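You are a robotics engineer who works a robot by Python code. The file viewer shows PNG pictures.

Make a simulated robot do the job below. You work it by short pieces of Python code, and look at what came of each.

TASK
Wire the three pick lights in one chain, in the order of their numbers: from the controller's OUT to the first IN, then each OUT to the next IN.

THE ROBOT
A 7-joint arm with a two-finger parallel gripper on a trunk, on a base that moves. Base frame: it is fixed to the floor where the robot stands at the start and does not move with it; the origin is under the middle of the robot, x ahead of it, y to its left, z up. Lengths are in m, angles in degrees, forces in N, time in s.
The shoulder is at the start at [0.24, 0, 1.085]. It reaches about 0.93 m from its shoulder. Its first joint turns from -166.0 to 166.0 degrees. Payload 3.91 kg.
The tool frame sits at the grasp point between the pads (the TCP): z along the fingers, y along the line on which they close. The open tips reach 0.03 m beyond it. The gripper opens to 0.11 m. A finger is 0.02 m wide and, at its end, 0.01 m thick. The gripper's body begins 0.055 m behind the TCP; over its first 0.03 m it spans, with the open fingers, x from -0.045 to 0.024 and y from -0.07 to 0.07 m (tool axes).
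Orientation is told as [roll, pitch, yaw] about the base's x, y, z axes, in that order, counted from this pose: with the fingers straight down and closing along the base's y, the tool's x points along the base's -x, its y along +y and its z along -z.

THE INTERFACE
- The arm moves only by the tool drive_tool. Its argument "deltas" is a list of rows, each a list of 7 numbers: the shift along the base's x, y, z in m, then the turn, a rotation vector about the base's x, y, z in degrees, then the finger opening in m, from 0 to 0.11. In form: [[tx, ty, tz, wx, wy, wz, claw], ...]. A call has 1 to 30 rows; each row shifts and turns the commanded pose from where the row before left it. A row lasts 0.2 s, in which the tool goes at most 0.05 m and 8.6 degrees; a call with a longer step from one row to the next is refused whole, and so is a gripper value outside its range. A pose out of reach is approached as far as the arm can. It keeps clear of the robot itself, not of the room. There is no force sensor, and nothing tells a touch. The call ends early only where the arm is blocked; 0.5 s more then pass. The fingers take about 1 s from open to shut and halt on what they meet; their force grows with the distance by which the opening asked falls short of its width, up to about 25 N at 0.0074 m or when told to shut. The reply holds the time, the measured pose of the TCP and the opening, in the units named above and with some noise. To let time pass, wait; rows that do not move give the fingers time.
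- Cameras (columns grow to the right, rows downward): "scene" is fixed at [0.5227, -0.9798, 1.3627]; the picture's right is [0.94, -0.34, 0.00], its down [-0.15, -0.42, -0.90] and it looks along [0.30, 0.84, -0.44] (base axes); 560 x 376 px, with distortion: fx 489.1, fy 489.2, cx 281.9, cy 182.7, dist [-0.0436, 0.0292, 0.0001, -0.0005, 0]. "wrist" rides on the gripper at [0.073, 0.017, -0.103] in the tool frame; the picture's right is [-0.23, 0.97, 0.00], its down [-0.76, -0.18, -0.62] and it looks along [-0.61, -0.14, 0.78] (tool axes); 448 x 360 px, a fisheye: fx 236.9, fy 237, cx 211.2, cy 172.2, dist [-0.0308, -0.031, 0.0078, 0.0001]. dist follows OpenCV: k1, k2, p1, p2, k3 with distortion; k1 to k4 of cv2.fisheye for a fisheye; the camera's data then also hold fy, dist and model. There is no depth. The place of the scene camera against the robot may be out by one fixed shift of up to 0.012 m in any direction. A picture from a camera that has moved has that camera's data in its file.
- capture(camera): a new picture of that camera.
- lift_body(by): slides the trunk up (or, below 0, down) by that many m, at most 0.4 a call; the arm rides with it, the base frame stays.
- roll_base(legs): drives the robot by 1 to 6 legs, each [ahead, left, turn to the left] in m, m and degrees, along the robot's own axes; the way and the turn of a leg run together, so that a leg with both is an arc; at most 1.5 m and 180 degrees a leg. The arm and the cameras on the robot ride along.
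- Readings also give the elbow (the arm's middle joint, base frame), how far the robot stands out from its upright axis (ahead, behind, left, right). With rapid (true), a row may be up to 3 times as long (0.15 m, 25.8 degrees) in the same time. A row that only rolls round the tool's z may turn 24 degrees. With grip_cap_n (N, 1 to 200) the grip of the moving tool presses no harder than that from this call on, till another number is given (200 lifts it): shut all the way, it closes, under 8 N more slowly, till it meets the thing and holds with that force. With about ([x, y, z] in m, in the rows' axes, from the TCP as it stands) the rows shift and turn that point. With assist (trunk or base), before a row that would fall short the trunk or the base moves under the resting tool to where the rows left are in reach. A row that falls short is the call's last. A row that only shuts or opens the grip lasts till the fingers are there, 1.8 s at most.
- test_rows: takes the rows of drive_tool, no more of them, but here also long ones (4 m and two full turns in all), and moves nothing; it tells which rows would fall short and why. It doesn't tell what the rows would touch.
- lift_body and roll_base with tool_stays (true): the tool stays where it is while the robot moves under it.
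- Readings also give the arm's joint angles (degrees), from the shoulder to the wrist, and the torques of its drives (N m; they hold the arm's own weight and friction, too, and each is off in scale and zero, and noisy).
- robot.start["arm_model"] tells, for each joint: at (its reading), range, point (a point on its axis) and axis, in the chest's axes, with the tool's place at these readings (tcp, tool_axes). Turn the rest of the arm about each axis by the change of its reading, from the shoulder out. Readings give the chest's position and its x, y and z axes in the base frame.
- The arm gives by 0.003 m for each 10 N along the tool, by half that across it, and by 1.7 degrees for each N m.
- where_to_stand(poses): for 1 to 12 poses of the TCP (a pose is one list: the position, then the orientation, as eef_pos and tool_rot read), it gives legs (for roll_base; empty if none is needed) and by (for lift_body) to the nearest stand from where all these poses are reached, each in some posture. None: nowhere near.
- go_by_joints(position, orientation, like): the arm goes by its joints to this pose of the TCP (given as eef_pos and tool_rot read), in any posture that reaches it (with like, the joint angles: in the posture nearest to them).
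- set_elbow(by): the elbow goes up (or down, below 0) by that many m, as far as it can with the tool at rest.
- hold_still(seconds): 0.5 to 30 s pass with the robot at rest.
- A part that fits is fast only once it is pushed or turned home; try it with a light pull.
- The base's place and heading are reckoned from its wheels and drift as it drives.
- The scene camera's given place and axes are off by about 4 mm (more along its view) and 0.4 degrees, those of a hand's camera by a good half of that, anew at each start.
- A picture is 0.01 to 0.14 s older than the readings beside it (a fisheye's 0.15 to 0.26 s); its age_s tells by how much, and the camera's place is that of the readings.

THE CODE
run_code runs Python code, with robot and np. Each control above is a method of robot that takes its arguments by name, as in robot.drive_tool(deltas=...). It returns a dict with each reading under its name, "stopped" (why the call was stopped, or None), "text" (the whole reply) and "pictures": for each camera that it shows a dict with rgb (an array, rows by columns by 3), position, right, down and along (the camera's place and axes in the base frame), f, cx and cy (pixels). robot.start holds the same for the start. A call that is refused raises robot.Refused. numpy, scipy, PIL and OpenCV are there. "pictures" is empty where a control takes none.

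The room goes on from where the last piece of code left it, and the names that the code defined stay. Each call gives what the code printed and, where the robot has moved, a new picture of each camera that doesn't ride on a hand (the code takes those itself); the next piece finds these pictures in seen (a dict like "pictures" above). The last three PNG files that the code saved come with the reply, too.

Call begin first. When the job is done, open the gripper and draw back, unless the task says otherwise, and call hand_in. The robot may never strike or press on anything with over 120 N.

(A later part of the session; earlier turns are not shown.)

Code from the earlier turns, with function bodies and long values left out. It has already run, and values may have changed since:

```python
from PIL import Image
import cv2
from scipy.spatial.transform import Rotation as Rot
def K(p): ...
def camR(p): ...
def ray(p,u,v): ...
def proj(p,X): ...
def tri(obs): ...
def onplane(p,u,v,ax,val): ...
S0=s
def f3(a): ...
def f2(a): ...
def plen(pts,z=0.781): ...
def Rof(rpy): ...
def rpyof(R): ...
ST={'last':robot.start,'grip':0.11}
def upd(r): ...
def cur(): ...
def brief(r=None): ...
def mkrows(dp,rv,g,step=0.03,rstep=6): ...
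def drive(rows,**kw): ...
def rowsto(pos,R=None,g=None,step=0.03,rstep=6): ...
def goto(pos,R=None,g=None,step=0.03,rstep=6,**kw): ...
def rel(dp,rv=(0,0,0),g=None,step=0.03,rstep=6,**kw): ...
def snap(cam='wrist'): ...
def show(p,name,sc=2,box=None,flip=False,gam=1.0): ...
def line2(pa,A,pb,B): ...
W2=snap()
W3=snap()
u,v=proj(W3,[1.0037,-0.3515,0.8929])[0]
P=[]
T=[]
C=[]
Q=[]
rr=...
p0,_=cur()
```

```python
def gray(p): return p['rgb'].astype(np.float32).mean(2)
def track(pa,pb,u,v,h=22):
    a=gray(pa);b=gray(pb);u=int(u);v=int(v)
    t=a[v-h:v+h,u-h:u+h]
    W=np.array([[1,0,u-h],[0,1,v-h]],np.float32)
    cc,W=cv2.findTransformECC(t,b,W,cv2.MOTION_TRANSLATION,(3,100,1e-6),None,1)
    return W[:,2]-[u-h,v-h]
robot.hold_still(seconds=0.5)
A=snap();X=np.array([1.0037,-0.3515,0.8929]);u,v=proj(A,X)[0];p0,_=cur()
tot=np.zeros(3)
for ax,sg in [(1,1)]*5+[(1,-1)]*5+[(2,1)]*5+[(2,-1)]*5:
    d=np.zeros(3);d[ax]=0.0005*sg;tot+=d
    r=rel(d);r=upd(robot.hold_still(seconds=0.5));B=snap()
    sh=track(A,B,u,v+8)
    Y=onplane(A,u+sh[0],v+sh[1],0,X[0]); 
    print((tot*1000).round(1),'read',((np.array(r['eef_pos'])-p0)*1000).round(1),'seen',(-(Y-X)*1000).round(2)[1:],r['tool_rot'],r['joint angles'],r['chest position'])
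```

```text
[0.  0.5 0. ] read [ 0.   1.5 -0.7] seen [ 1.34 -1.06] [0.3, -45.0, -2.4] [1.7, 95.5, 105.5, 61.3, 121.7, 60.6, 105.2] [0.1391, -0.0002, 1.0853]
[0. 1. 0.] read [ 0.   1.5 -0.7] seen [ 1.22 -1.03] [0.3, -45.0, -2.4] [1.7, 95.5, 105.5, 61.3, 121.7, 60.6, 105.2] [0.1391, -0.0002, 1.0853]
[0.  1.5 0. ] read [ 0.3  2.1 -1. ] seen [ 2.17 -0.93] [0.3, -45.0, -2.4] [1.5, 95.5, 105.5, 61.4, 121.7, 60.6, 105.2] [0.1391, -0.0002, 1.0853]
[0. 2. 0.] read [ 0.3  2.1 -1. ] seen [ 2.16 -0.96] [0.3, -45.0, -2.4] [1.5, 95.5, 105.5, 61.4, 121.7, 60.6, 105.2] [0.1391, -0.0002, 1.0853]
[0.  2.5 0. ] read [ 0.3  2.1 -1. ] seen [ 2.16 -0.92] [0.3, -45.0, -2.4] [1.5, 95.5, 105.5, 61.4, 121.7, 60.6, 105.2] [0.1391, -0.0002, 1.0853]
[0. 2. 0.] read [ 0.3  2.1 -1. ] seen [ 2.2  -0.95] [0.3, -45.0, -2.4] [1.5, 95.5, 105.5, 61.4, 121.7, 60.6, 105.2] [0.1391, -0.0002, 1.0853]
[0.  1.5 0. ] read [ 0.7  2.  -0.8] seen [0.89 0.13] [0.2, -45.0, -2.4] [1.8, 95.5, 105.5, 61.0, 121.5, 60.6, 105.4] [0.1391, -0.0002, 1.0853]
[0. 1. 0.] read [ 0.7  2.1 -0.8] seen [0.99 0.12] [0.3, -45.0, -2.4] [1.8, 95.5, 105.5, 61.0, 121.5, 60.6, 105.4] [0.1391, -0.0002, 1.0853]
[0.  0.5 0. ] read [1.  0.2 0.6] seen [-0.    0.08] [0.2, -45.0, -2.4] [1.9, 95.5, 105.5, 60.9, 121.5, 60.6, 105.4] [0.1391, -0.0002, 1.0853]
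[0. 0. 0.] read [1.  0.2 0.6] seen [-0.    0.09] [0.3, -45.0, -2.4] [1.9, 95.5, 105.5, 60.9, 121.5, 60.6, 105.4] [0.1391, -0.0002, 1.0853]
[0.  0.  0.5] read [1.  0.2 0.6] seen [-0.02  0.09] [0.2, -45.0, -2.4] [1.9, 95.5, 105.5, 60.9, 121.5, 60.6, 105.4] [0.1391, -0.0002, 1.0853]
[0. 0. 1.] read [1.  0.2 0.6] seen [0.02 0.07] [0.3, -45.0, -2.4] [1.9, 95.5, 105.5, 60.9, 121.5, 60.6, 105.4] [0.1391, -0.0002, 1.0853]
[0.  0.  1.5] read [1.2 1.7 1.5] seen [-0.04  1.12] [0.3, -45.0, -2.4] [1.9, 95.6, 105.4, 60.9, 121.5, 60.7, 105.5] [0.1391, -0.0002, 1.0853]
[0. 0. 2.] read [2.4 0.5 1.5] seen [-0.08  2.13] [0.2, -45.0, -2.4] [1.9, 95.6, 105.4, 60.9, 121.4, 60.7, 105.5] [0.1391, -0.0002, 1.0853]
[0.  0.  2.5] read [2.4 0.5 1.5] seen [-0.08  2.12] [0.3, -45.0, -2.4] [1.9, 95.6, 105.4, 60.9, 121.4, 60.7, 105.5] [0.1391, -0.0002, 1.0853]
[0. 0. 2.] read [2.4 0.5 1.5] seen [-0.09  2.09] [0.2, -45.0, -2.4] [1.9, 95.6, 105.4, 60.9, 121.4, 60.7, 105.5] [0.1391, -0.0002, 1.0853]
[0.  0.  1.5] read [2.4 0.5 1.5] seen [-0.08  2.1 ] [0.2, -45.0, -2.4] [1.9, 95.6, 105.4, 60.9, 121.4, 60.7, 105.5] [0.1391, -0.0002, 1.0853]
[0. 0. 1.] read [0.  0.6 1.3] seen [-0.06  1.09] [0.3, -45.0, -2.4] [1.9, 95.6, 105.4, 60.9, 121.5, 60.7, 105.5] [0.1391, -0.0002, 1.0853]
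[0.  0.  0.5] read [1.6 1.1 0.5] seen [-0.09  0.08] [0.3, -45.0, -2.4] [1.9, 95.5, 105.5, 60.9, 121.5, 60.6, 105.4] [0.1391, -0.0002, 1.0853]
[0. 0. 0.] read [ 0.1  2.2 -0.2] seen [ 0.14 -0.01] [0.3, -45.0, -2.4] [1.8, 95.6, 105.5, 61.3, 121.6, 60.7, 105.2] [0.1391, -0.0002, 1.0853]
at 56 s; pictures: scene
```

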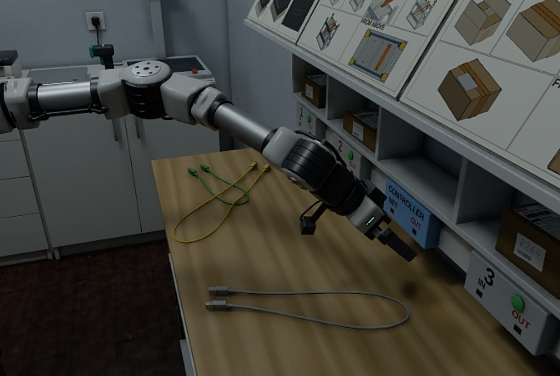

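```python
CMD={'p':np.array([0.9453,-0.3451,0.9055]),'R':Rof([0,-44.9,-2.3])}
def cur(): return CMD['p'].copy(),CMD['R'].copy()
def meas():
    r=ST['last']; return np.array(r['eef_pos']),Rof(r['tool_rot'])
def resync():
    CMD['p'],CMD['R']=meas()
ERR=[]
def err():
    p,R=meas(); return (p-CMD['p'])*1000,Rot.from_matrix(R@CMD['R'].T).as_rotvec(degrees=True)
def drive(rows,**kw):
    for i in range(0,len(rows),30):
        rs=rows[i:i+30]
        r=upd(robot.drive_tool(deltas=rs,**kw))
        for w in rs:
            CMD['p']=CMD['p']+np.array(w[:3]);CMD['R']=Rot.from_rotvec(w[3:6],degrees=True).as_matrix()@CMD['R']
        e=err();ERR.append(np.r_[e[0],e[1]])
        if r['stopped'] or np.linalg.norm(e[0])>8 or np.linalg.norm(e[1])>3:
            print('STOPPED/OFF',r['stopped'],e,r['text'][:300]);resync();raise RuntimeError('off')
    return r
def brief(r=None):
    r=r or ST['last'];e=err()
    print('t',r['time_s'],'pos',r['eef_pos'],'rot',r['tool_rot'],'w',r['gripper_width'],'err',e[0].round(1),e[1].round(1),'\n  q',r['joint angles'],'tau',r['joint torques'],'elbow',r['elbow'],'base',r['robot x, y, heading'],'chest z',r['chest position'][2])
def snap(cam='wrist',wait=0.5,n=1):
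    if wait: upd(robot.hold_still(seconds=wait))
    ims=[]
    for i in range(n):
        r=robot.capture(camera=cam); p=dict(r['pictures'][cam]); ims.append(p['rgb'].astype(np.float32))
    p['rgb']=np.clip(np.mean(ims,0)+0.5,0,255).astype(np.uint8)
    p['tcp'],p['R']=meas(); p['ctcp'],p['cR']=cur(); p['base']=ST['last']['robot x, y, heading']; p['w']=ST['last']['gripper_width']; return p
def planeview(p,o,ex,ey,w,h,res):
    # picture of the plane through o; columns along ex, rows along ey; w,h in m
    nx=int(round(w/res));ny=int(round(h/res))
    a=(np.arange(nx)-(nx-1)/2)*res;b=(np.arange(ny)-(ny-1)/2)*res
    X=np.array(o)[None,None]+a[None,:,None]*np.array(ex)[None,None]+b[:,None,None]*np.array(ey)[None,None]
    uv=proj(p,X.reshape(-1,3)).reshape(ny,nx,2).astype(np.float32)
    return cv2.remap(p['rgb'],uv[...,0],uv[...,1],cv2.INTER_CUBIC)
def top(p,c,w=0.12,h=0.12,res=0.00015): return planeview(p,c,[0,-1,0],[-1,0,0],w,h,res)
def save(a,name,gam=1.0):
    if isinstance(a,list): a=np.concatenate(a,1)
    Image.fromarray((255*(a/255.)**gam).astype(np.uint8)).save(name)
goto([0.80,-0.30,0.93],[0,-45,-2]);brief()
goto([0.69,-0.28,0.86],[0,0,0]);brief()
G1=snap(n=3);show(G1,'w.png',3,flip=True)
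save(top(G1,[0.66,-0.28,0.787]),'t.png',0.7)
```

```text
t 57.8 pos [0.8014, -0.2992, 0.9296] rot [0.1, -45.1, -1.8] w 0.11 err [ 1.4  0.8 -0.4] [ 0.1 -0.1  0.3] 
  q [-13.8, 103.8, 103.0, 101.7, 125.7, 74.4, 83.9] tau [1.7, 13.0, -10.94, -2.61, 0.91, -0.02, -0.11] elbow [0.5931, 0.0522, 1.1619] base [0.0004, 0.0013, -0.1] chest z 1.0843
t 59.8 pos [0.6889, -0.2793, 0.8605] rot [0.3, 0.0, -0.1] w 0.11 err [-1.1  0.7  0.5] [ 0.3 -0.  -0.1] 
  q [-16.2, 93.4, 96.1, 97.0, 87.5, 83.7, 99.6] tau [1.85, 13.24, -11.1, -0.62, 0.17, -0.13, -0.15] elbow [0.5953, 0.0673, 1.106] base [0.0004, 0.0013, -0.1] chest z 1.0852
at 60 s; pictures: scene, w.png, t.png
```

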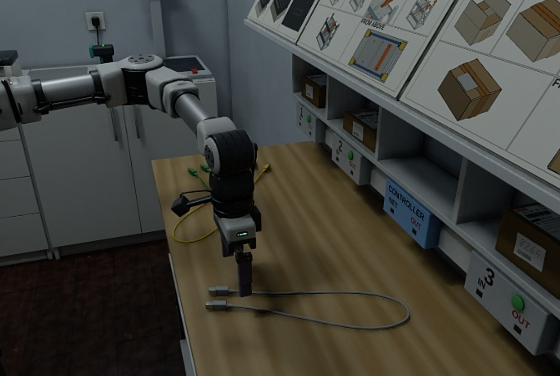

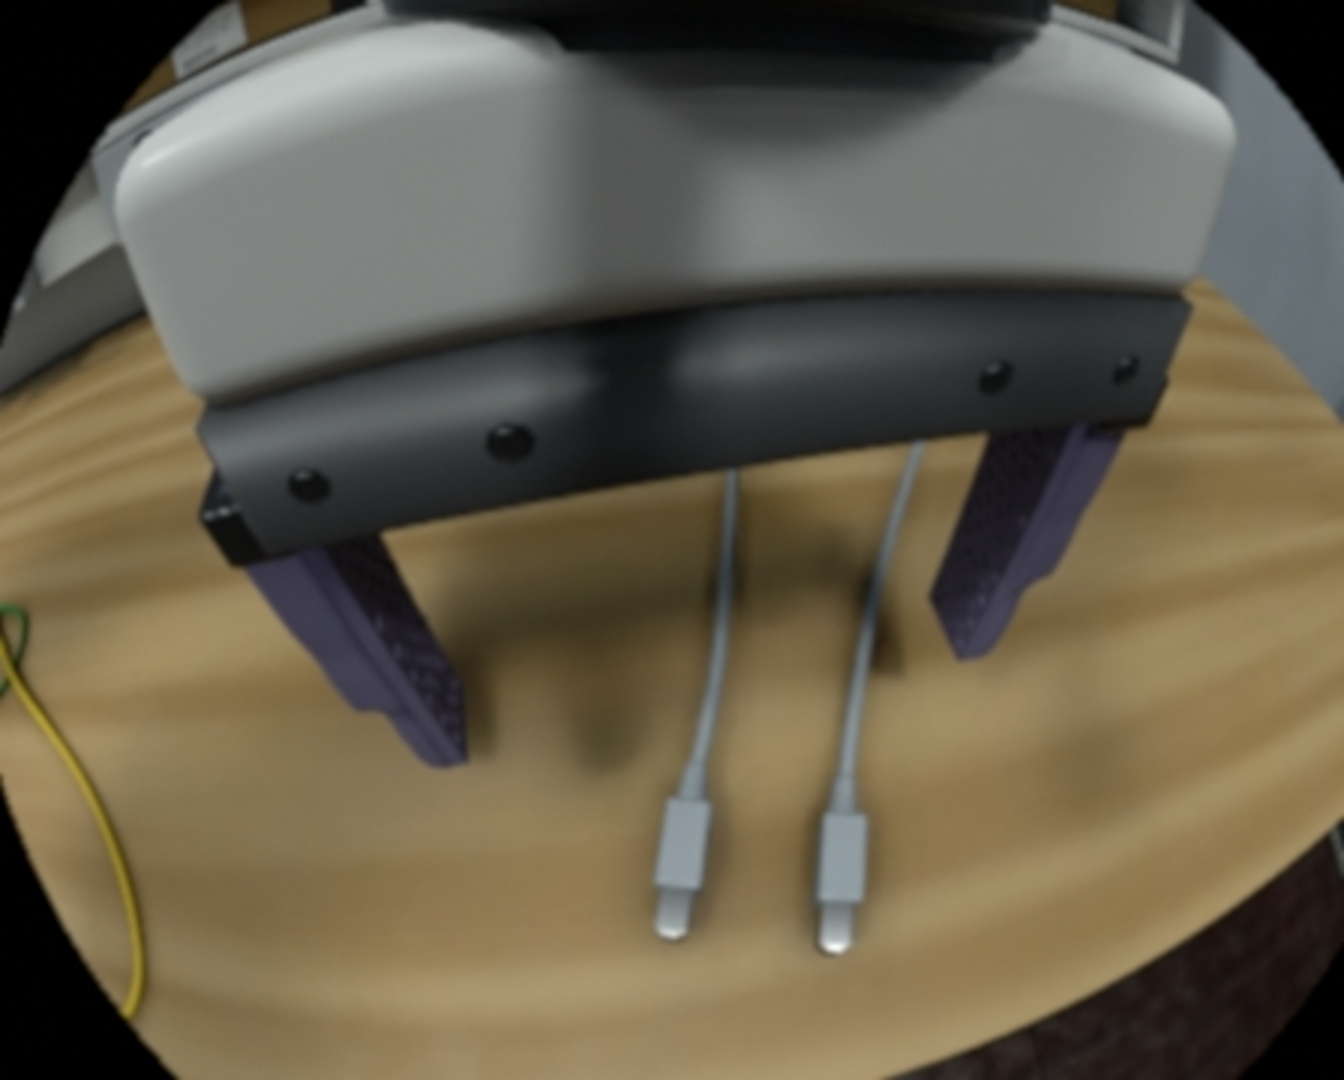

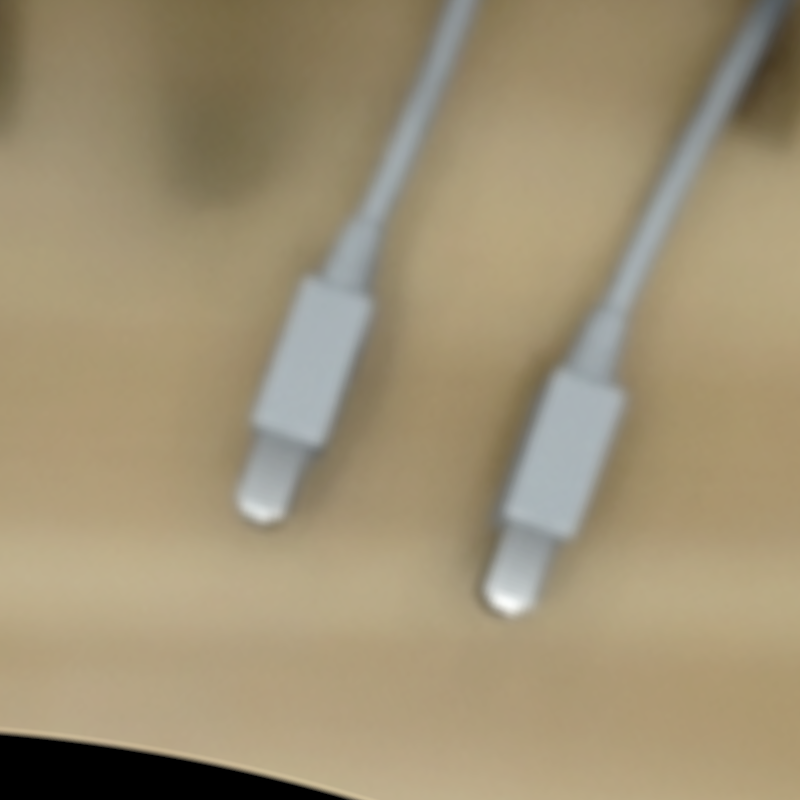

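```python
goto([0.70,-0.275,0.86],[0,0,0])
goto([0.655,-0.26,0.835],[0,-40,-20]);brief()
G2=snap(n=3);u,v=proj(G2,[0.648,-0.28,0.785])[0]
show(G2,'w.png',7,(int(u)-70,int(v)-60,int(u)+70,int(v)+60),flip=True,gam=0.7)
Sx=snap('scene',n=6,wait=0)
show(S0,'s.png',16,(195,275,255,320),gam=0.6)
```

```text
t 63.1 pos [0.6547, -0.2599, 0.834] rot [0.0, -40.1, -19.7] w 0.11 err [-0.3  0.1 -1. ] [-0.  -0.1  0.3] 
  q [-25.1, 96.3, 109.5, 129.1, 139.9, 71.9, 81.5] tau [1.63, 10.25, -9.54, 0.14, 0.86, 0.15, -0.13] elbow [0.5805, 0.1223, 1.1152] base [0.0004, 0.0013, -0.1] chest z 1.0852
at 64 s; pictures: scene, w.png, s.png
```

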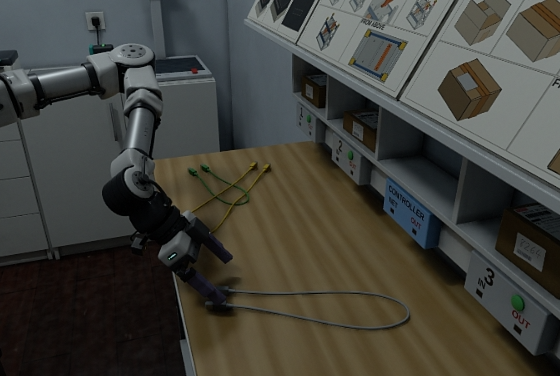

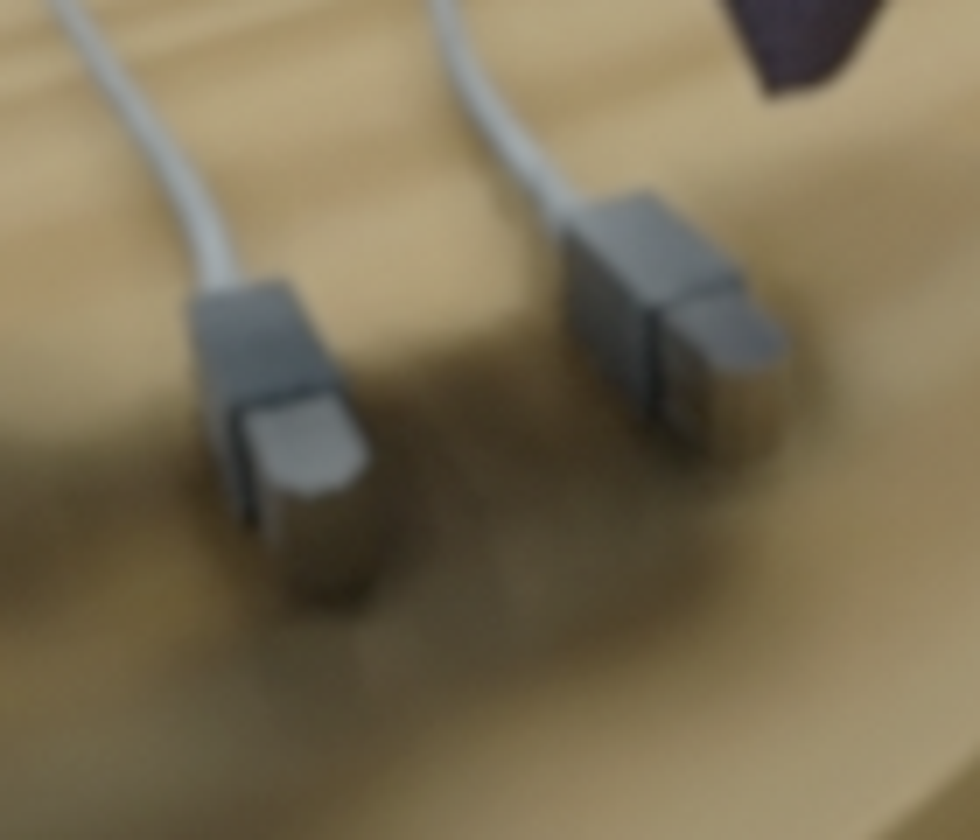

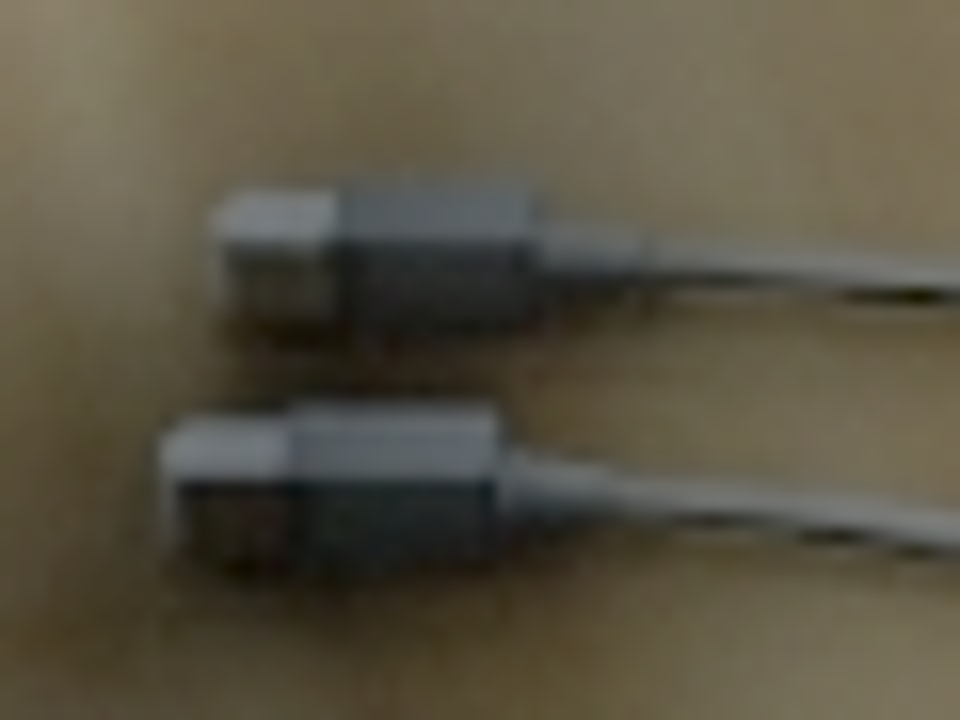

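```python
goto([0.66,-0.26,0.88],[0,-40,-20])
print(robot.test_rows(deltas=rowsto([0.69,-0.30,0.88],[0,-45,-90]))['text'])
goto([0.69,-0.30,0.88],[0,-45,-90]);brief()
goto([0.665,-0.275,0.822],[0,-45,-90]);brief()
G3=snap(n=4);u,v=proj(G3,[0.655,-0.27,0.785])[0]
show(G3,'w.png',6,(int(u)-90,int(v)-60,int(u)+90,int(v)+60),flip=True,gam=0.7)
ex=np.array([np.cos(np.radians(-20)),np.sin(np.radians(-20)),0])
save(planeview(G3,[0.660,-0.2615,0.785],-ex,[0,0,-1],0.08,0.04,0.0001),'t.png',0.6)
```

```text
would fall short: row 11, 12 (row 11: joint 7 at its end (1 is at the shoulder); short by 0.004 m and 6.0 degrees; another posture of the arm reaches the last pose; with assist the robot looks for a place from which the rows are in reach)
STOPPED/OFF None (array([-6.1,  7.8,  0.7]), array([ 1.037 ,  0.5707, 14.6793])) time_s: 67.2
eef_pos: [0.6839, -0.2922, 0.8807]
tool_rot: [-0.6, -43.9, -74.9]
gripper_width: 0.11
joint angles: [-34.2, 102.4, 107.4, 116.2, 91.8, 25.3, 171.7]
joint torques: [1.15, 11.66, -10.69, -1.19, 0.23, -1.34, -0.15]
elbow: [0.5518, 0.1715, 1.1552]
out of reach, approached as far as the arm 
Traceback (most recent call last):
  File "code13", line 4, in <module>
    goto([0.69,-0.30,0.88],[0,-45,-90]);brief()
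    ~~~~^^^^^^^^^^^^^^^^^^^^^^^^^^^^^^^
  File "code4", line 31, in goto
    return drive(rowsto(pos,R,g,step,rstep),**kw)
  File "code11", line 19, in drive
    print('STOPPED/OFF',r['stopped'],e,r['text'][:300]);resync();raise RuntimeError('off')
                                                                 ^^^^^^^^^^^^^^^^^^^^^^^^^
RuntimeError: off
at 67 s; pictures: scene
```

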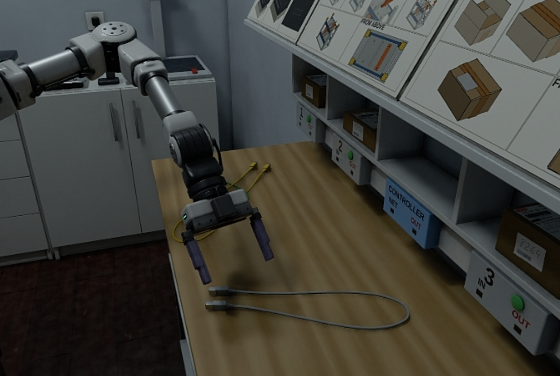

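```python
print(ST['last']['text'][-500:])
goto([0.68,-0.285,0.88],[0,-45,-66]);brief()
goto([0.672,-0.275,0.822],[0,-45,-66]);brief()
G3=snap(n=4);u,v=proj(G3,[0.655,-0.27,0.785])[0]
show(G3,'w.png',6,(int(u)-90,int(v)-60,int(u)+90,int(v)+60),flip=True,gam=0.7)
ex=np.array([np.cos(np.radians(-20)),np.sin(np.radians(-20)),0])
save(planeview(G3,[0.660,-0.2615,0.785],-ex,[0,0,-1],0.08,0.04,0.0001),'t.png',0.6)
```

```text
.19, 0.23, -1.34, -0.15]
elbow: [0.5518, 0.1715, 1.1552]
out of reach, approached as far as the arm can: row 11 (row 11: joint 7 at its end (1 is at the shoulder); short by 0.005 m and 6.0 degrees)
joints allow a turn about the tool's z of: [0.0, -350.0]
trunk travel left (down, up): [-0.6, 0.082]
robot x, y, heading: [0.0004, 0.0013, -0.1]
stands out: [0.754, 0.34, 0.34, 0.34]
chest position: [0.1395, -0.0002, 1.0869]
chest axes: [[1.0, 0.0, -0.0003], [0.0, 1.0, -0.0001], [0.0003, 0.0001, 1.0]]
t 68.1 pos [0.6799, -0.2837, 0.8798] rot [0.1, -45.1, -66.3] w 0.11 err [-0.1  1.3 -0.2] [-0.1 -0.1 -0.2] 
  q [-36.1, 101.0, 106.5, 121.4, 115.0, 28.9, 144.5] tau [1.19, 10.34, -11.16, -0.93, 0.45, -0.92, -0.11] elbow [0.5463, 0.1832, 1.1464] base [0.0004, 0.0013, -0.1] chest z 1.087
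t 69.0 pos [0.6718, -0.2717, 0.8213] rot [0.1, -45.2, -66.4] w 0.11 err [-0.2  3.3 -0.7] [-0.2 -0.1 -0.3] 
  q [-37.5, 93.2, 111.5, 121.0, 126.0, 29.0, 142.7] tau [0.73, 10.56, -10.56, 0.29, 0.4, -0.99, -0.11] elbow [0.5453, 0.1934, 1.0935] base [0.0004, 0.0013, -0.1] chest z 1.087
at 70 s; pictures: scene, w.png, t.png
```

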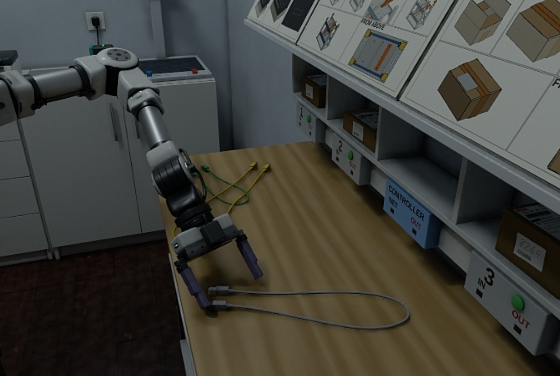

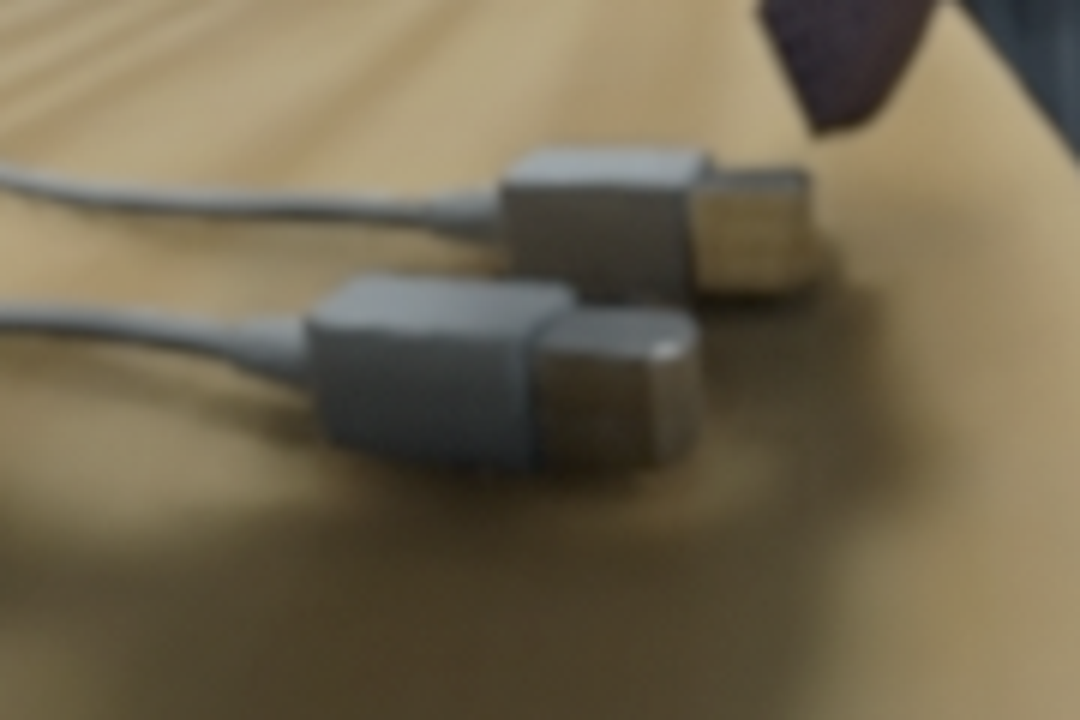

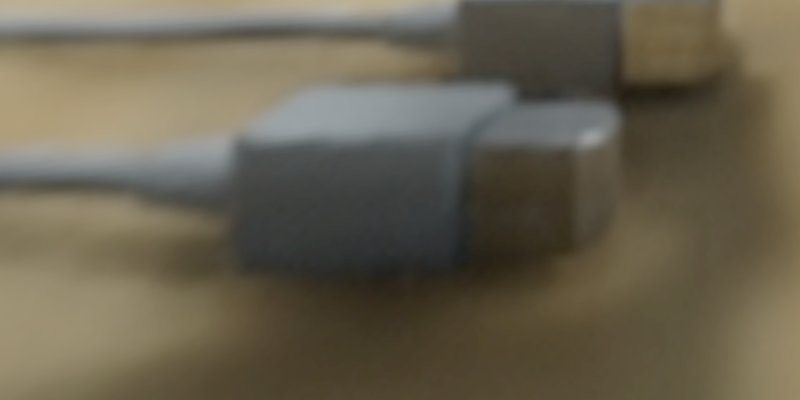

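```python
goto([0.672,-0.275,0.92],[0,-45,-66])
goto([0.72,-0.1,0.95],[0,0,0])
goto([0.84,0.10,0.92],[0,10,0]);brief()
Y1=snap(n=3);show(Y1,'w.png',3,flip=True)
save(top(Y1,[0.78,0.12,0.782],0.55,0.40,0.0005),'t.png',0.8)
```

```text
t 76.0 pos [0.8385, 0.1007, 0.9204] rot [-0.5, 10.1, -0.2] w 0.11 err [-1.5  0.7  0.4] [-0.5  0.1 -0.1] 
  q [-41.4, 100.8, 100.6, 65.6, 71.5, 94.2, 157.6] tau [1.08, 17.08, -9.33, -2.21, 0.02, 0.07, -0.16] elbow [0.529, 0.2071, 1.1463] base [0.0004, 0.0013, -0.1] chest z 1.0837
at 77 s; pictures: scene, w.png, t.png
```

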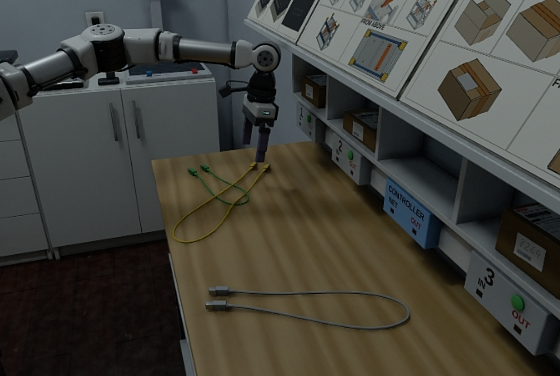

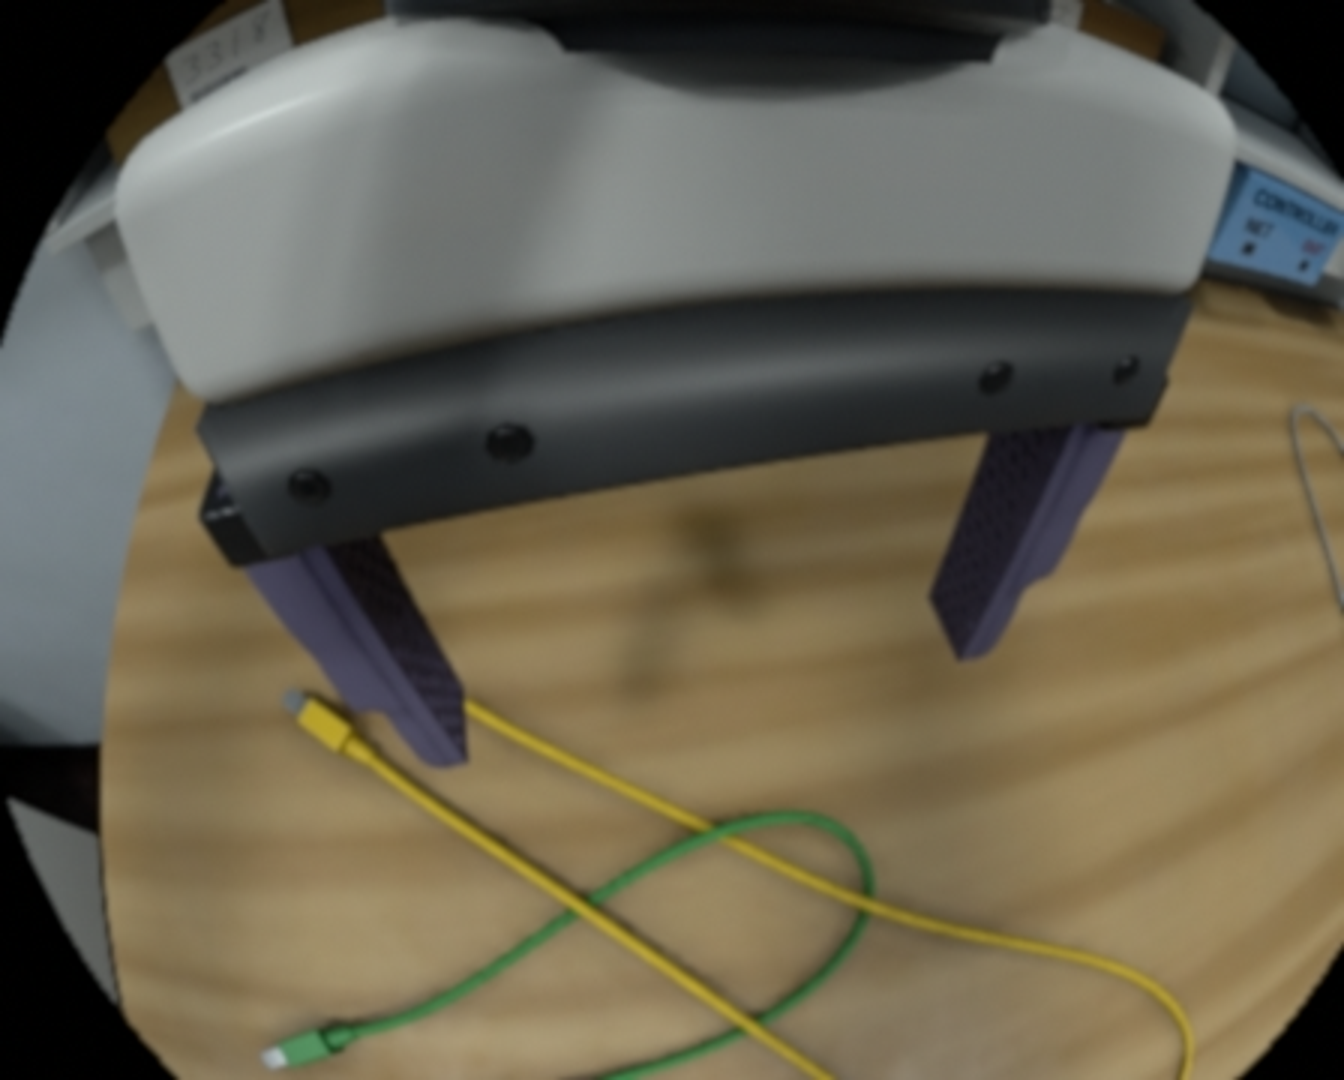

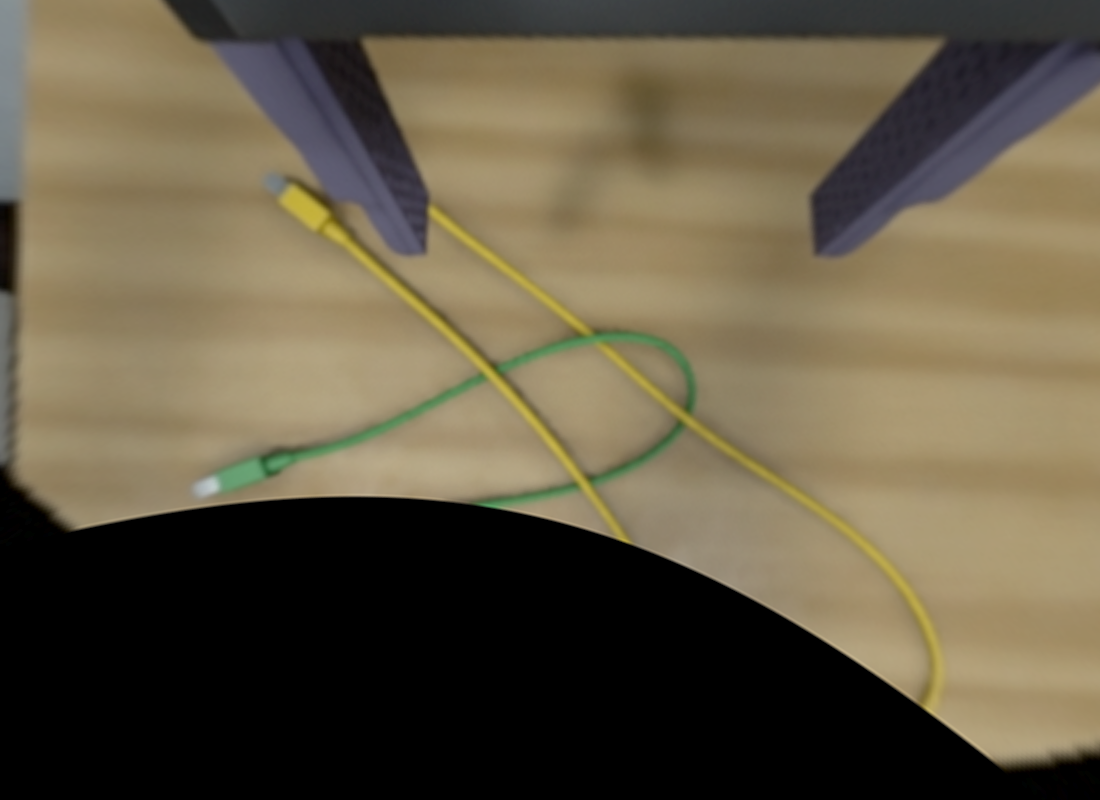

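```python
goto([0.76,0.08,0.90],[0,5,0]);brief()
AM=robot.start['arm_model'];q0=np.array(AM['at']);AP=np.array(AM['point']);AX=np.array(AM['axis']);AX/=np.linalg.norm(AX,axis=1)[:,None];QR=np.array(AM['range'])
T0=np.array(AM['tcp']);TA=np.array(AM['tool_axes']).T
def fk(q,chest=None,head=0):
    R=np.eye(3);t=np.zeros(3);pts=[]
    for i in range(7):
        pts.append(R@AP[i]+t)
        Ri=Rot.from_rotvec(AX[i]*np.radians(q[i]-q0[i])).as_matrix()
        t=t+R@(AP[i]-Ri@AP[i]);R=R@Ri
    c=np.array(ST['last']['chest position'] if chest is None else chest)
    H=Rot.from_euler('z',head,degrees=True).as_matrix()
    return H@(R@T0+t)+c,H@R@TA,np.array(pts)@H.T+c
print(fk(ST['last']['joint angles']))
from scipy.optimize import least_squares
def ik(p,R,qs,chest=None,head=0,w=2e-5):
    def f(q):
        a,B,_=fk(q,chest,head);return np.r_[a-p,0.2*Rot.from_matrix(B@R.T).as_rotvec(),w*(q-qs)]
    s=least_squares(f,np.clip(qs,QR[:,0]+3,QR[:,1]-3),bounds=(QR[:,0]+2,QR[:,1]-2));return s.x,np.linalg.norm(s.fun[:6])
WY=-1.8
def Rz(a): return Rot.from_euler('z',a,degrees=True).as_matrix()
def Rx(a): return Rot.from_euler('x',a,degrees=True).as_matrix()
def Ry(a): return Rot.from_euler('y',a,degrees=True).as_matrix()
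def Rins(roll,tilt=45,yaw=None): return Rz(WY if yaw is None else yaw)@Rx(roll)@Rof([0,-tilt,0])
qs=np.array(ST['last']['joint angles'])
for ch in ([0.139,0,1.085],[0.139,-0.3,1.085],[0.239,-0.3,1.085],[0.239,-0.5,1.085]):
  for roll in (90,-90):
    q=qs.copy()
    for rr in np.linspace(0,roll,4):
        q,e=ik(np.array([0.97,-0.37 if roll>0 else -0.33,0.893]),Rins(rr),q,ch)
    print(ch,roll,q.round(0),round(e,4),fk(q,ch)[2][3])
print(np.array(ERR[-8:]))
```

```text
t 77.6 pos [0.7599, 0.0814, 0.9005] rot [0.1, 4.8, -0.1] w 0.11 err [-0.1  1.4  0.5] [ 0.1 -0.2 -0.1] 
  q [-54.5, 103.5, 99.8, 93.6, 74.1, 83.5, 143.8] tau [1.57, 13.45, -10.85, -2.59, -0.11, 0.17, -0.11] elbow [0.4722, 0.2669, 1.1608] base [0.0004, 0.0013, -0.1] chest z 1.0846
(array([0.7603, 0.0812, 0.9016]), array([[-0.9965,  0.0024, -0.0831],
       [ 0.0023,  1.    ,  0.0009],
       [ 0.0831,  0.0007, -0.9965]]), array([[0.2395, 0.0004, 1.1846],
       [0.2395, 0.0004, 1.0846],
       [0.3005, 0.0859, 1.1098],
       [0.4719, 0.2663, 1.1628],
       [0.5844, 0.2252, 1.1499],
       [0.7773, 0.0811, 1.1059],
       [0.7715, 0.0812, 1.0362]]))
[0.139, 0, 1.085] 90 [ 37.  80. 133.  11. 140.  78. 162.] 0.0521 [ 0.505  -0.2291  0.998 ]
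[0.139, 0, 1.085] -90 [-16.  63.  80.  64. 128.  -3.  80.] 0.0 [0.5595 0.0575 0.9276]
[0.139, -0.3, 1.085] 90 [ -3.  96. 136.  64. 148.  91. 143.] 0.0 [ 0.6004 -0.3076  1.0962]
[0.139, -0.3, 1.085] -90 [-41.  49.  56.  69.  63.  37. 165.] 0.0 [ 0.472  -0.1361  0.8622]
[0.239, -0.3, 1.085] 90 [-10. 100. 133.  90. 150. 107. 136.] 0.0 [ 0.6964 -0.2635  1.1265]
[0.239, -0.3, 1.085] -90 [-62.  41.  71.  95.  75.  34. 150.] 0.0 [ 0.4844 -0.1015  0.8199]
[0.239, -0.5, 1.085] 90 [-33. 105. 137. 100. 162.  95. 132.] 0.0 [ 0.6496 -0.3282  1.1546]
[0.239, -0.5, 1.085] -90 [-68.  49.  63.  74.  53.  55. 169.] 0.0 [ 0.476  -0.2498  0.8626]
[[-1.6    -1.      0.2    -0.034  -0.0941  0.3   ]
 [-6.1     7.8     0.7     1.037   0.5707 14.6793]
 [-0.1     1.3    -0.2    -0.0629 -0.1051 -0.2292]
 [-0.2     3.3    -0.7    -0.1545 -0.1453 -0.3292]
 [-0.2     0.6     1.3    -0.126  -0.2099 -0.2583]
 [ 0.6     1.7    -1.8    -0.0998 -0.2001  0.0998]
 [-1.5     0.7     0.4    -0.4922  0.1009 -0.1127]
 [-0.1     1.4     0.5     0.0995 -0.2001 -0.1085]]
at 78 s; pictures: scene
```

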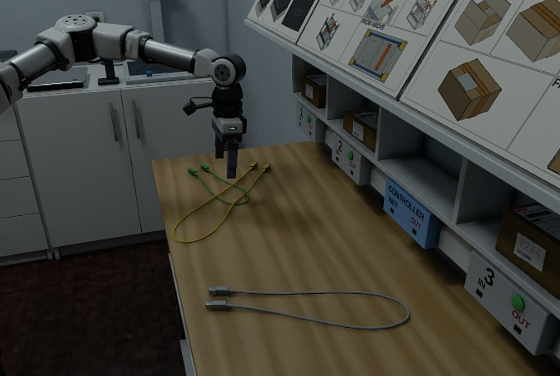

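```python
def recal(n):
    e=np.mean(ERR[-n:],0);CMD['p']=CMD['p']+e[:3]/1000;CMD['R']=Rot.from_rotvec(e[3:],degrees=True).as_matrix()@CMD['R'];print('recal',e)
recal(6)
def safe_goto(pos,R=None,g=None,**kw):
    old=ST['grip'];rows=rowsto(pos,R,g,**kw)
    if len(rows)>30:
        s=np.sum(rows,0);t=robot.test_rows(deltas=[list(s[:6]/20)+[ST['grip']]]*20)['text']
    else: t=robot.test_rows(deltas=rows)['text']
    if not t.startswith('every'):
        ST['grip']=old;raise RuntimeError(t)
    return drive(rows)
CAL=[]
poses=[([0.86,-0.05,0.91],Rins(0,45)),([0.93,-0.05,0.90],Rins(0,45)),([0.93,-0.05,0.93],Rins(0,32)),([0.92,-0.05,0.885],Rins(0,58)),
([0.92,-0.03,0.90],Rins(0,45,25)),([0.92,-0.07,0.90],Rins(0,45,-25)),([0.92,-0.04,0.91],Rins(-35,45)),([0.92,-0.05,0.905],Rins(0,45)),([0.92,-0.06,0.91],Rins(45,45)),([0.92,-0.07,0.90],Rins(90,45))]
for p_,R_ in poses:
    safe_goto(p_,R_);brief();CAL.append(snap(n=2))
show(CAL[-1],'w.png',2);show(CAL[1],'w2.png',2,flip=True)
```

```text
recal [-0.25    1.5    -0.0833 -0.1393 -0.1266 -0.1564]
t 80.0 pos [0.8587, -0.0484, 0.912] rot [-0.3, -45.0, -1.8] w 0.11 err [-1.3  1.6  2. ] [-0.2  0.  -0.2] 
  q [-47.3, 101.8, 102.8, 108.8, 128.6, 55.8, 102.2] tau [1.63, 12.21, -11.35, -2.05, 0.84, -0.38, -0.06] elbow [0.5052, 0.236, 1.1487] base [0.0004, 0.0013, -0.1] chest z 1.0847
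t 81.5 pos [0.9284, -0.0508, 0.8997] rot [-0.1, -45.0, -1.8] w 0.11 err [-1.6 -0.8 -0.3] [-0.1  0.  -0.1] 
  q [-39.7, 99.2, 104.7, 92.8, 124.5, 50.7, 110.2] tau [0.73, 14.52, -11.78, -1.94, 0.87, -0.44, -0.17] elbow [0.5328, 0.203, 1.1316] base [0.0004, 0.0013, -0.1] chest z 1.0847
t 83.1 pos [0.9286, -0.0518, 0.9319] rot [0.2, -32.0, -1.8] w 0.11 err [-1.4 -1.8  1.9] [ 0.2 -0.   0.1] 
  q [-36.0, 102.7, 101.3, 83.6, 101.3, 58.7, 127.5] tau [0.58, 14.94, -10.66, -2.74, 0.67, -0.64, -0.19] elbow [0.5445, 0.18, 1.1581] base [0.0004, 0.0013, -0.1] chest z 1.0847
t 85.1 pos [0.9199, -0.0507, 0.8834] rot [0.0, -58.1, -1.5] w 0.11 err [-0.1 -0.7 -1.6] [-0.  -0.1  0.3] 
  q [-42.9, 94.4, 107.1, 100.1, 151.3, 51.2, 92.6] tau [1.17, 13.72, -12.04, -1.76, 1.08, -0.1, -0.12] elbow [0.5231, 0.2196, 1.0983] base [0.0004, 0.0013, -0.1] chest z 1.0847
t 87.3 pos [0.9201, -0.0298, 0.9001] rot [0.0, -45.1, 25.1] w 0.11 err [0.1 0.2 0.1] [ 0.  -0.1  0.1] 
  q [-34.5, 95.7, 102.0, 90.3, 130.7, 74.4, 88.6] tau [1.06, 14.36, -10.82, -2.18, 0.96, -0.2, -0.13] elbow [0.5564, 0.1775, 1.1162] base [0.0004, 0.0013, -0.1] chest z 1.0892
t 90.1 pos [0.9201, -0.0708, 0.8998] rot [0.2, -45.1, -25.1] w 0.11 err [ 0.1 -0.8 -0.2] [ 0.1 -0.2  0. ] 
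  q [-43.7, 97.2, 103.3, 92.2, 109.5, 36.6, 142.5] tau [1.33, 14.14, -11.91, -1.84, 0.5, -0.96, -0.14] elbow [0.5251, 0.2233, 1.1258] base [0.0004, 0.0013, -0.1] chest z 1.0888
t 92.3 pos [0.9196, -0.0407, 0.9096] rot [-45.0, -35.3, 28.1] w 0.11 err [-0.4 -0.7 -0.4] [-0.2 -0.  -0.1] 
  q [-52.3, 85.7, 94.5, 93.9, 110.1, 32.4, 115.9] tau [1.22, 13.91, -12.56, 0.58, 0.31, -1.46, -0.06] elbow [0.4877, 0.2644, 1.0576] base [0.0004, 0.0013, -0.1] chest z 1.0864
t 94.4 pos [0.9201, -0.0498, 0.9046] rot [-0.1, -45.0, -1.8] w 0.11 err [ 0.1  0.2 -0.4] [-0.1  0.  -0.1] 
  q [-41.4, 97.7, 102.6, 95.0, 126.0, 52.9, 110.6] tau [1.27, 14.17, -11.27, -2.03, 0.77, -0.52, -0.09] elbow [0.5303, 0.2097, 1.1277] base [0.0004, 0.0013, -0.1] chest z 1.0864
t 96.9 pos [0.9204, -0.0602, 0.909] rot [54.7, -30.1, -37.0] w 0.11 err [ 0.4 -0.2 -1. ] [-0.1 -0.1  0. ] 
  q [-21.9, 106.2, 119.3, 89.9, 133.6, 78.6, 118.8] tau [1.82, 15.88, -9.6, -3.98, 1.05, 0.56, -0.06] elbow [0.5778, 0.1034, 1.1692] base [0.0004, 0.0013, -0.1] chest z 1.0864
t 99.5 pos [0.9202, -0.0684, 0.9009] rot [89.9, -0.2, -47.0] w 0.11 err [0.2 1.6 0.9] [-0.2 -0.1 -0.2] 
  q [-3.9, 103.1, 140.4, 79.5, 143.0, 97.1, 135.3] tau [1.25, 16.42, -5.79, -5.06, 0.99, 1.0, -0.11] elbow [0.5961, 0.0018, 1.1396] base [0.0004, 0.0013, -0.1] chest z 1.0852
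at 100 s; pictures: scene, w.png, w2.png
```

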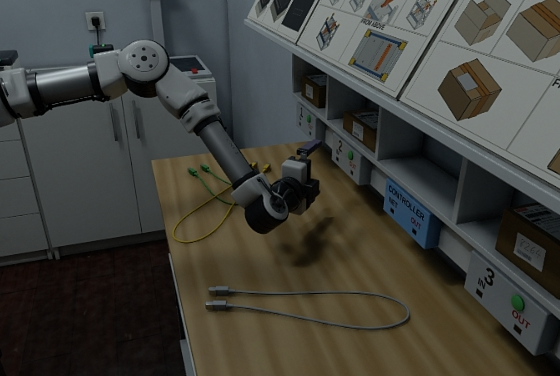

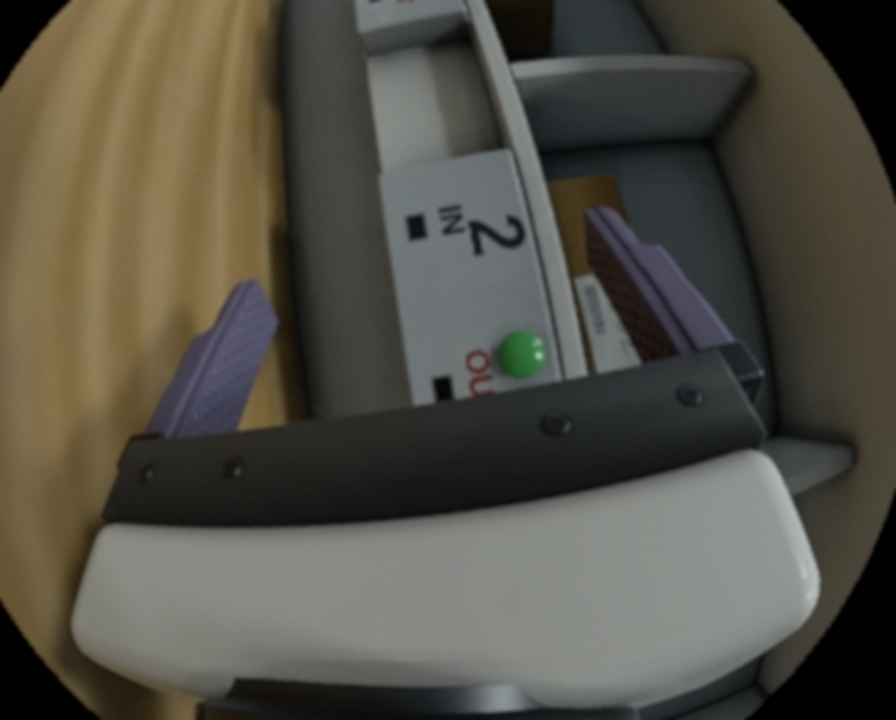

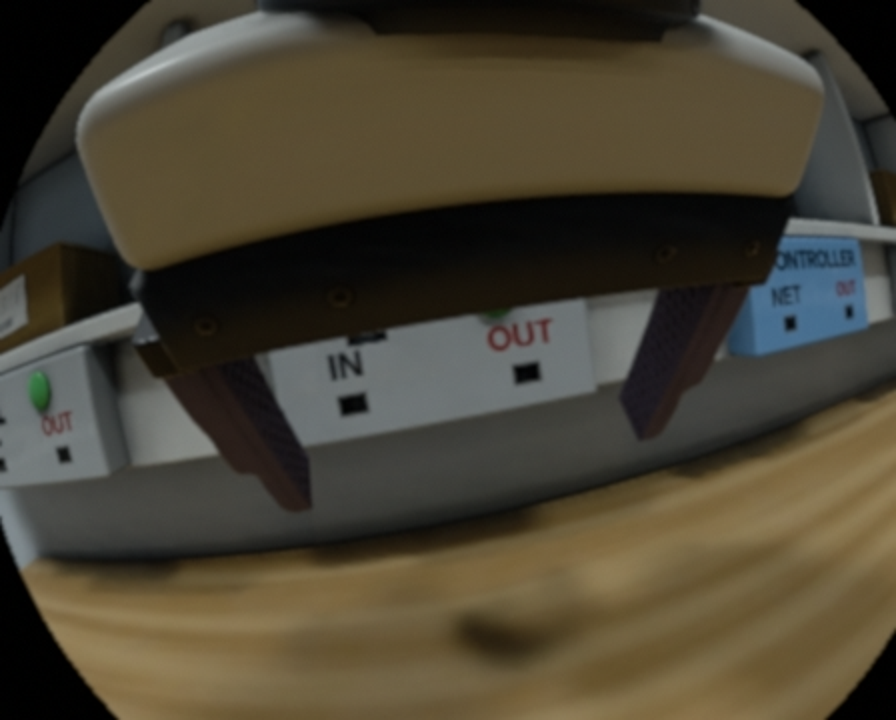

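```python
for p_,R_ in [([0.945,-0.11,0.895],Rins(90,45)),([0.87,-0.09,0.895],Rins(90,45)),([0.92,-0.09,0.90],Rins(90,58)),([0.92,-0.09,0.91],Rins(65,45)),([0.85,-0.07,0.92],Rins(20,50))]:
    safe_goto(p_,R_);CAL.append(snap(n=2))
brief()
SOCK={'in1':[1.0225,0.2532,0.894],'out1':[1.02,0.170,0.894],'in2':[1.0134,-0.0116,0.894],'out2':[1.011,-0.0916,0.894],'net':[1.0054,-0.2716,0.8932],'outc':[1.0037,-0.3515,0.8929],'in3':[0.998,-0.5322,0.892],'out3':[0.996,-0.6128,0.892]}
SOCK={k:np.array(v) for k,v in SOCK.items()}
def wallview(p,c,w=0.03,h=0.03,res=0.0002,yaw=None):
    return planeview(p,c,Rz(WY if yaw is None else yaw)@[0,-1,0],[0,0,-1],w,h,res)
rows=[]
for k in ('out1','in2','out2','net','outc'):
    rows.append(np.concatenate([wallview(p,SOCK[k],res=0.0003) for p in CAL],1))
save(np.concatenate(rows,0),'t.png')
```

```text
t 109.0 pos [0.8484, -0.0692, 0.9193] rot [29.7, -46.1, -24.0] w 0.11 err [-1.6  0.8 -0.7] [ 0.1 -0.1  0.1] 
  q [-37.8, 107.0, 109.2, 111.0, 137.1, 70.5, 100.3] tau [1.68, 12.94, -10.7, -2.76, 1.04, 0.31, -0.13] elbow [0.5348, 0.1861, 1.1799] base [0.0004, 0.0013, -0.1] chest z 1.0869
at 109 s; pictures: scene, t.png
```

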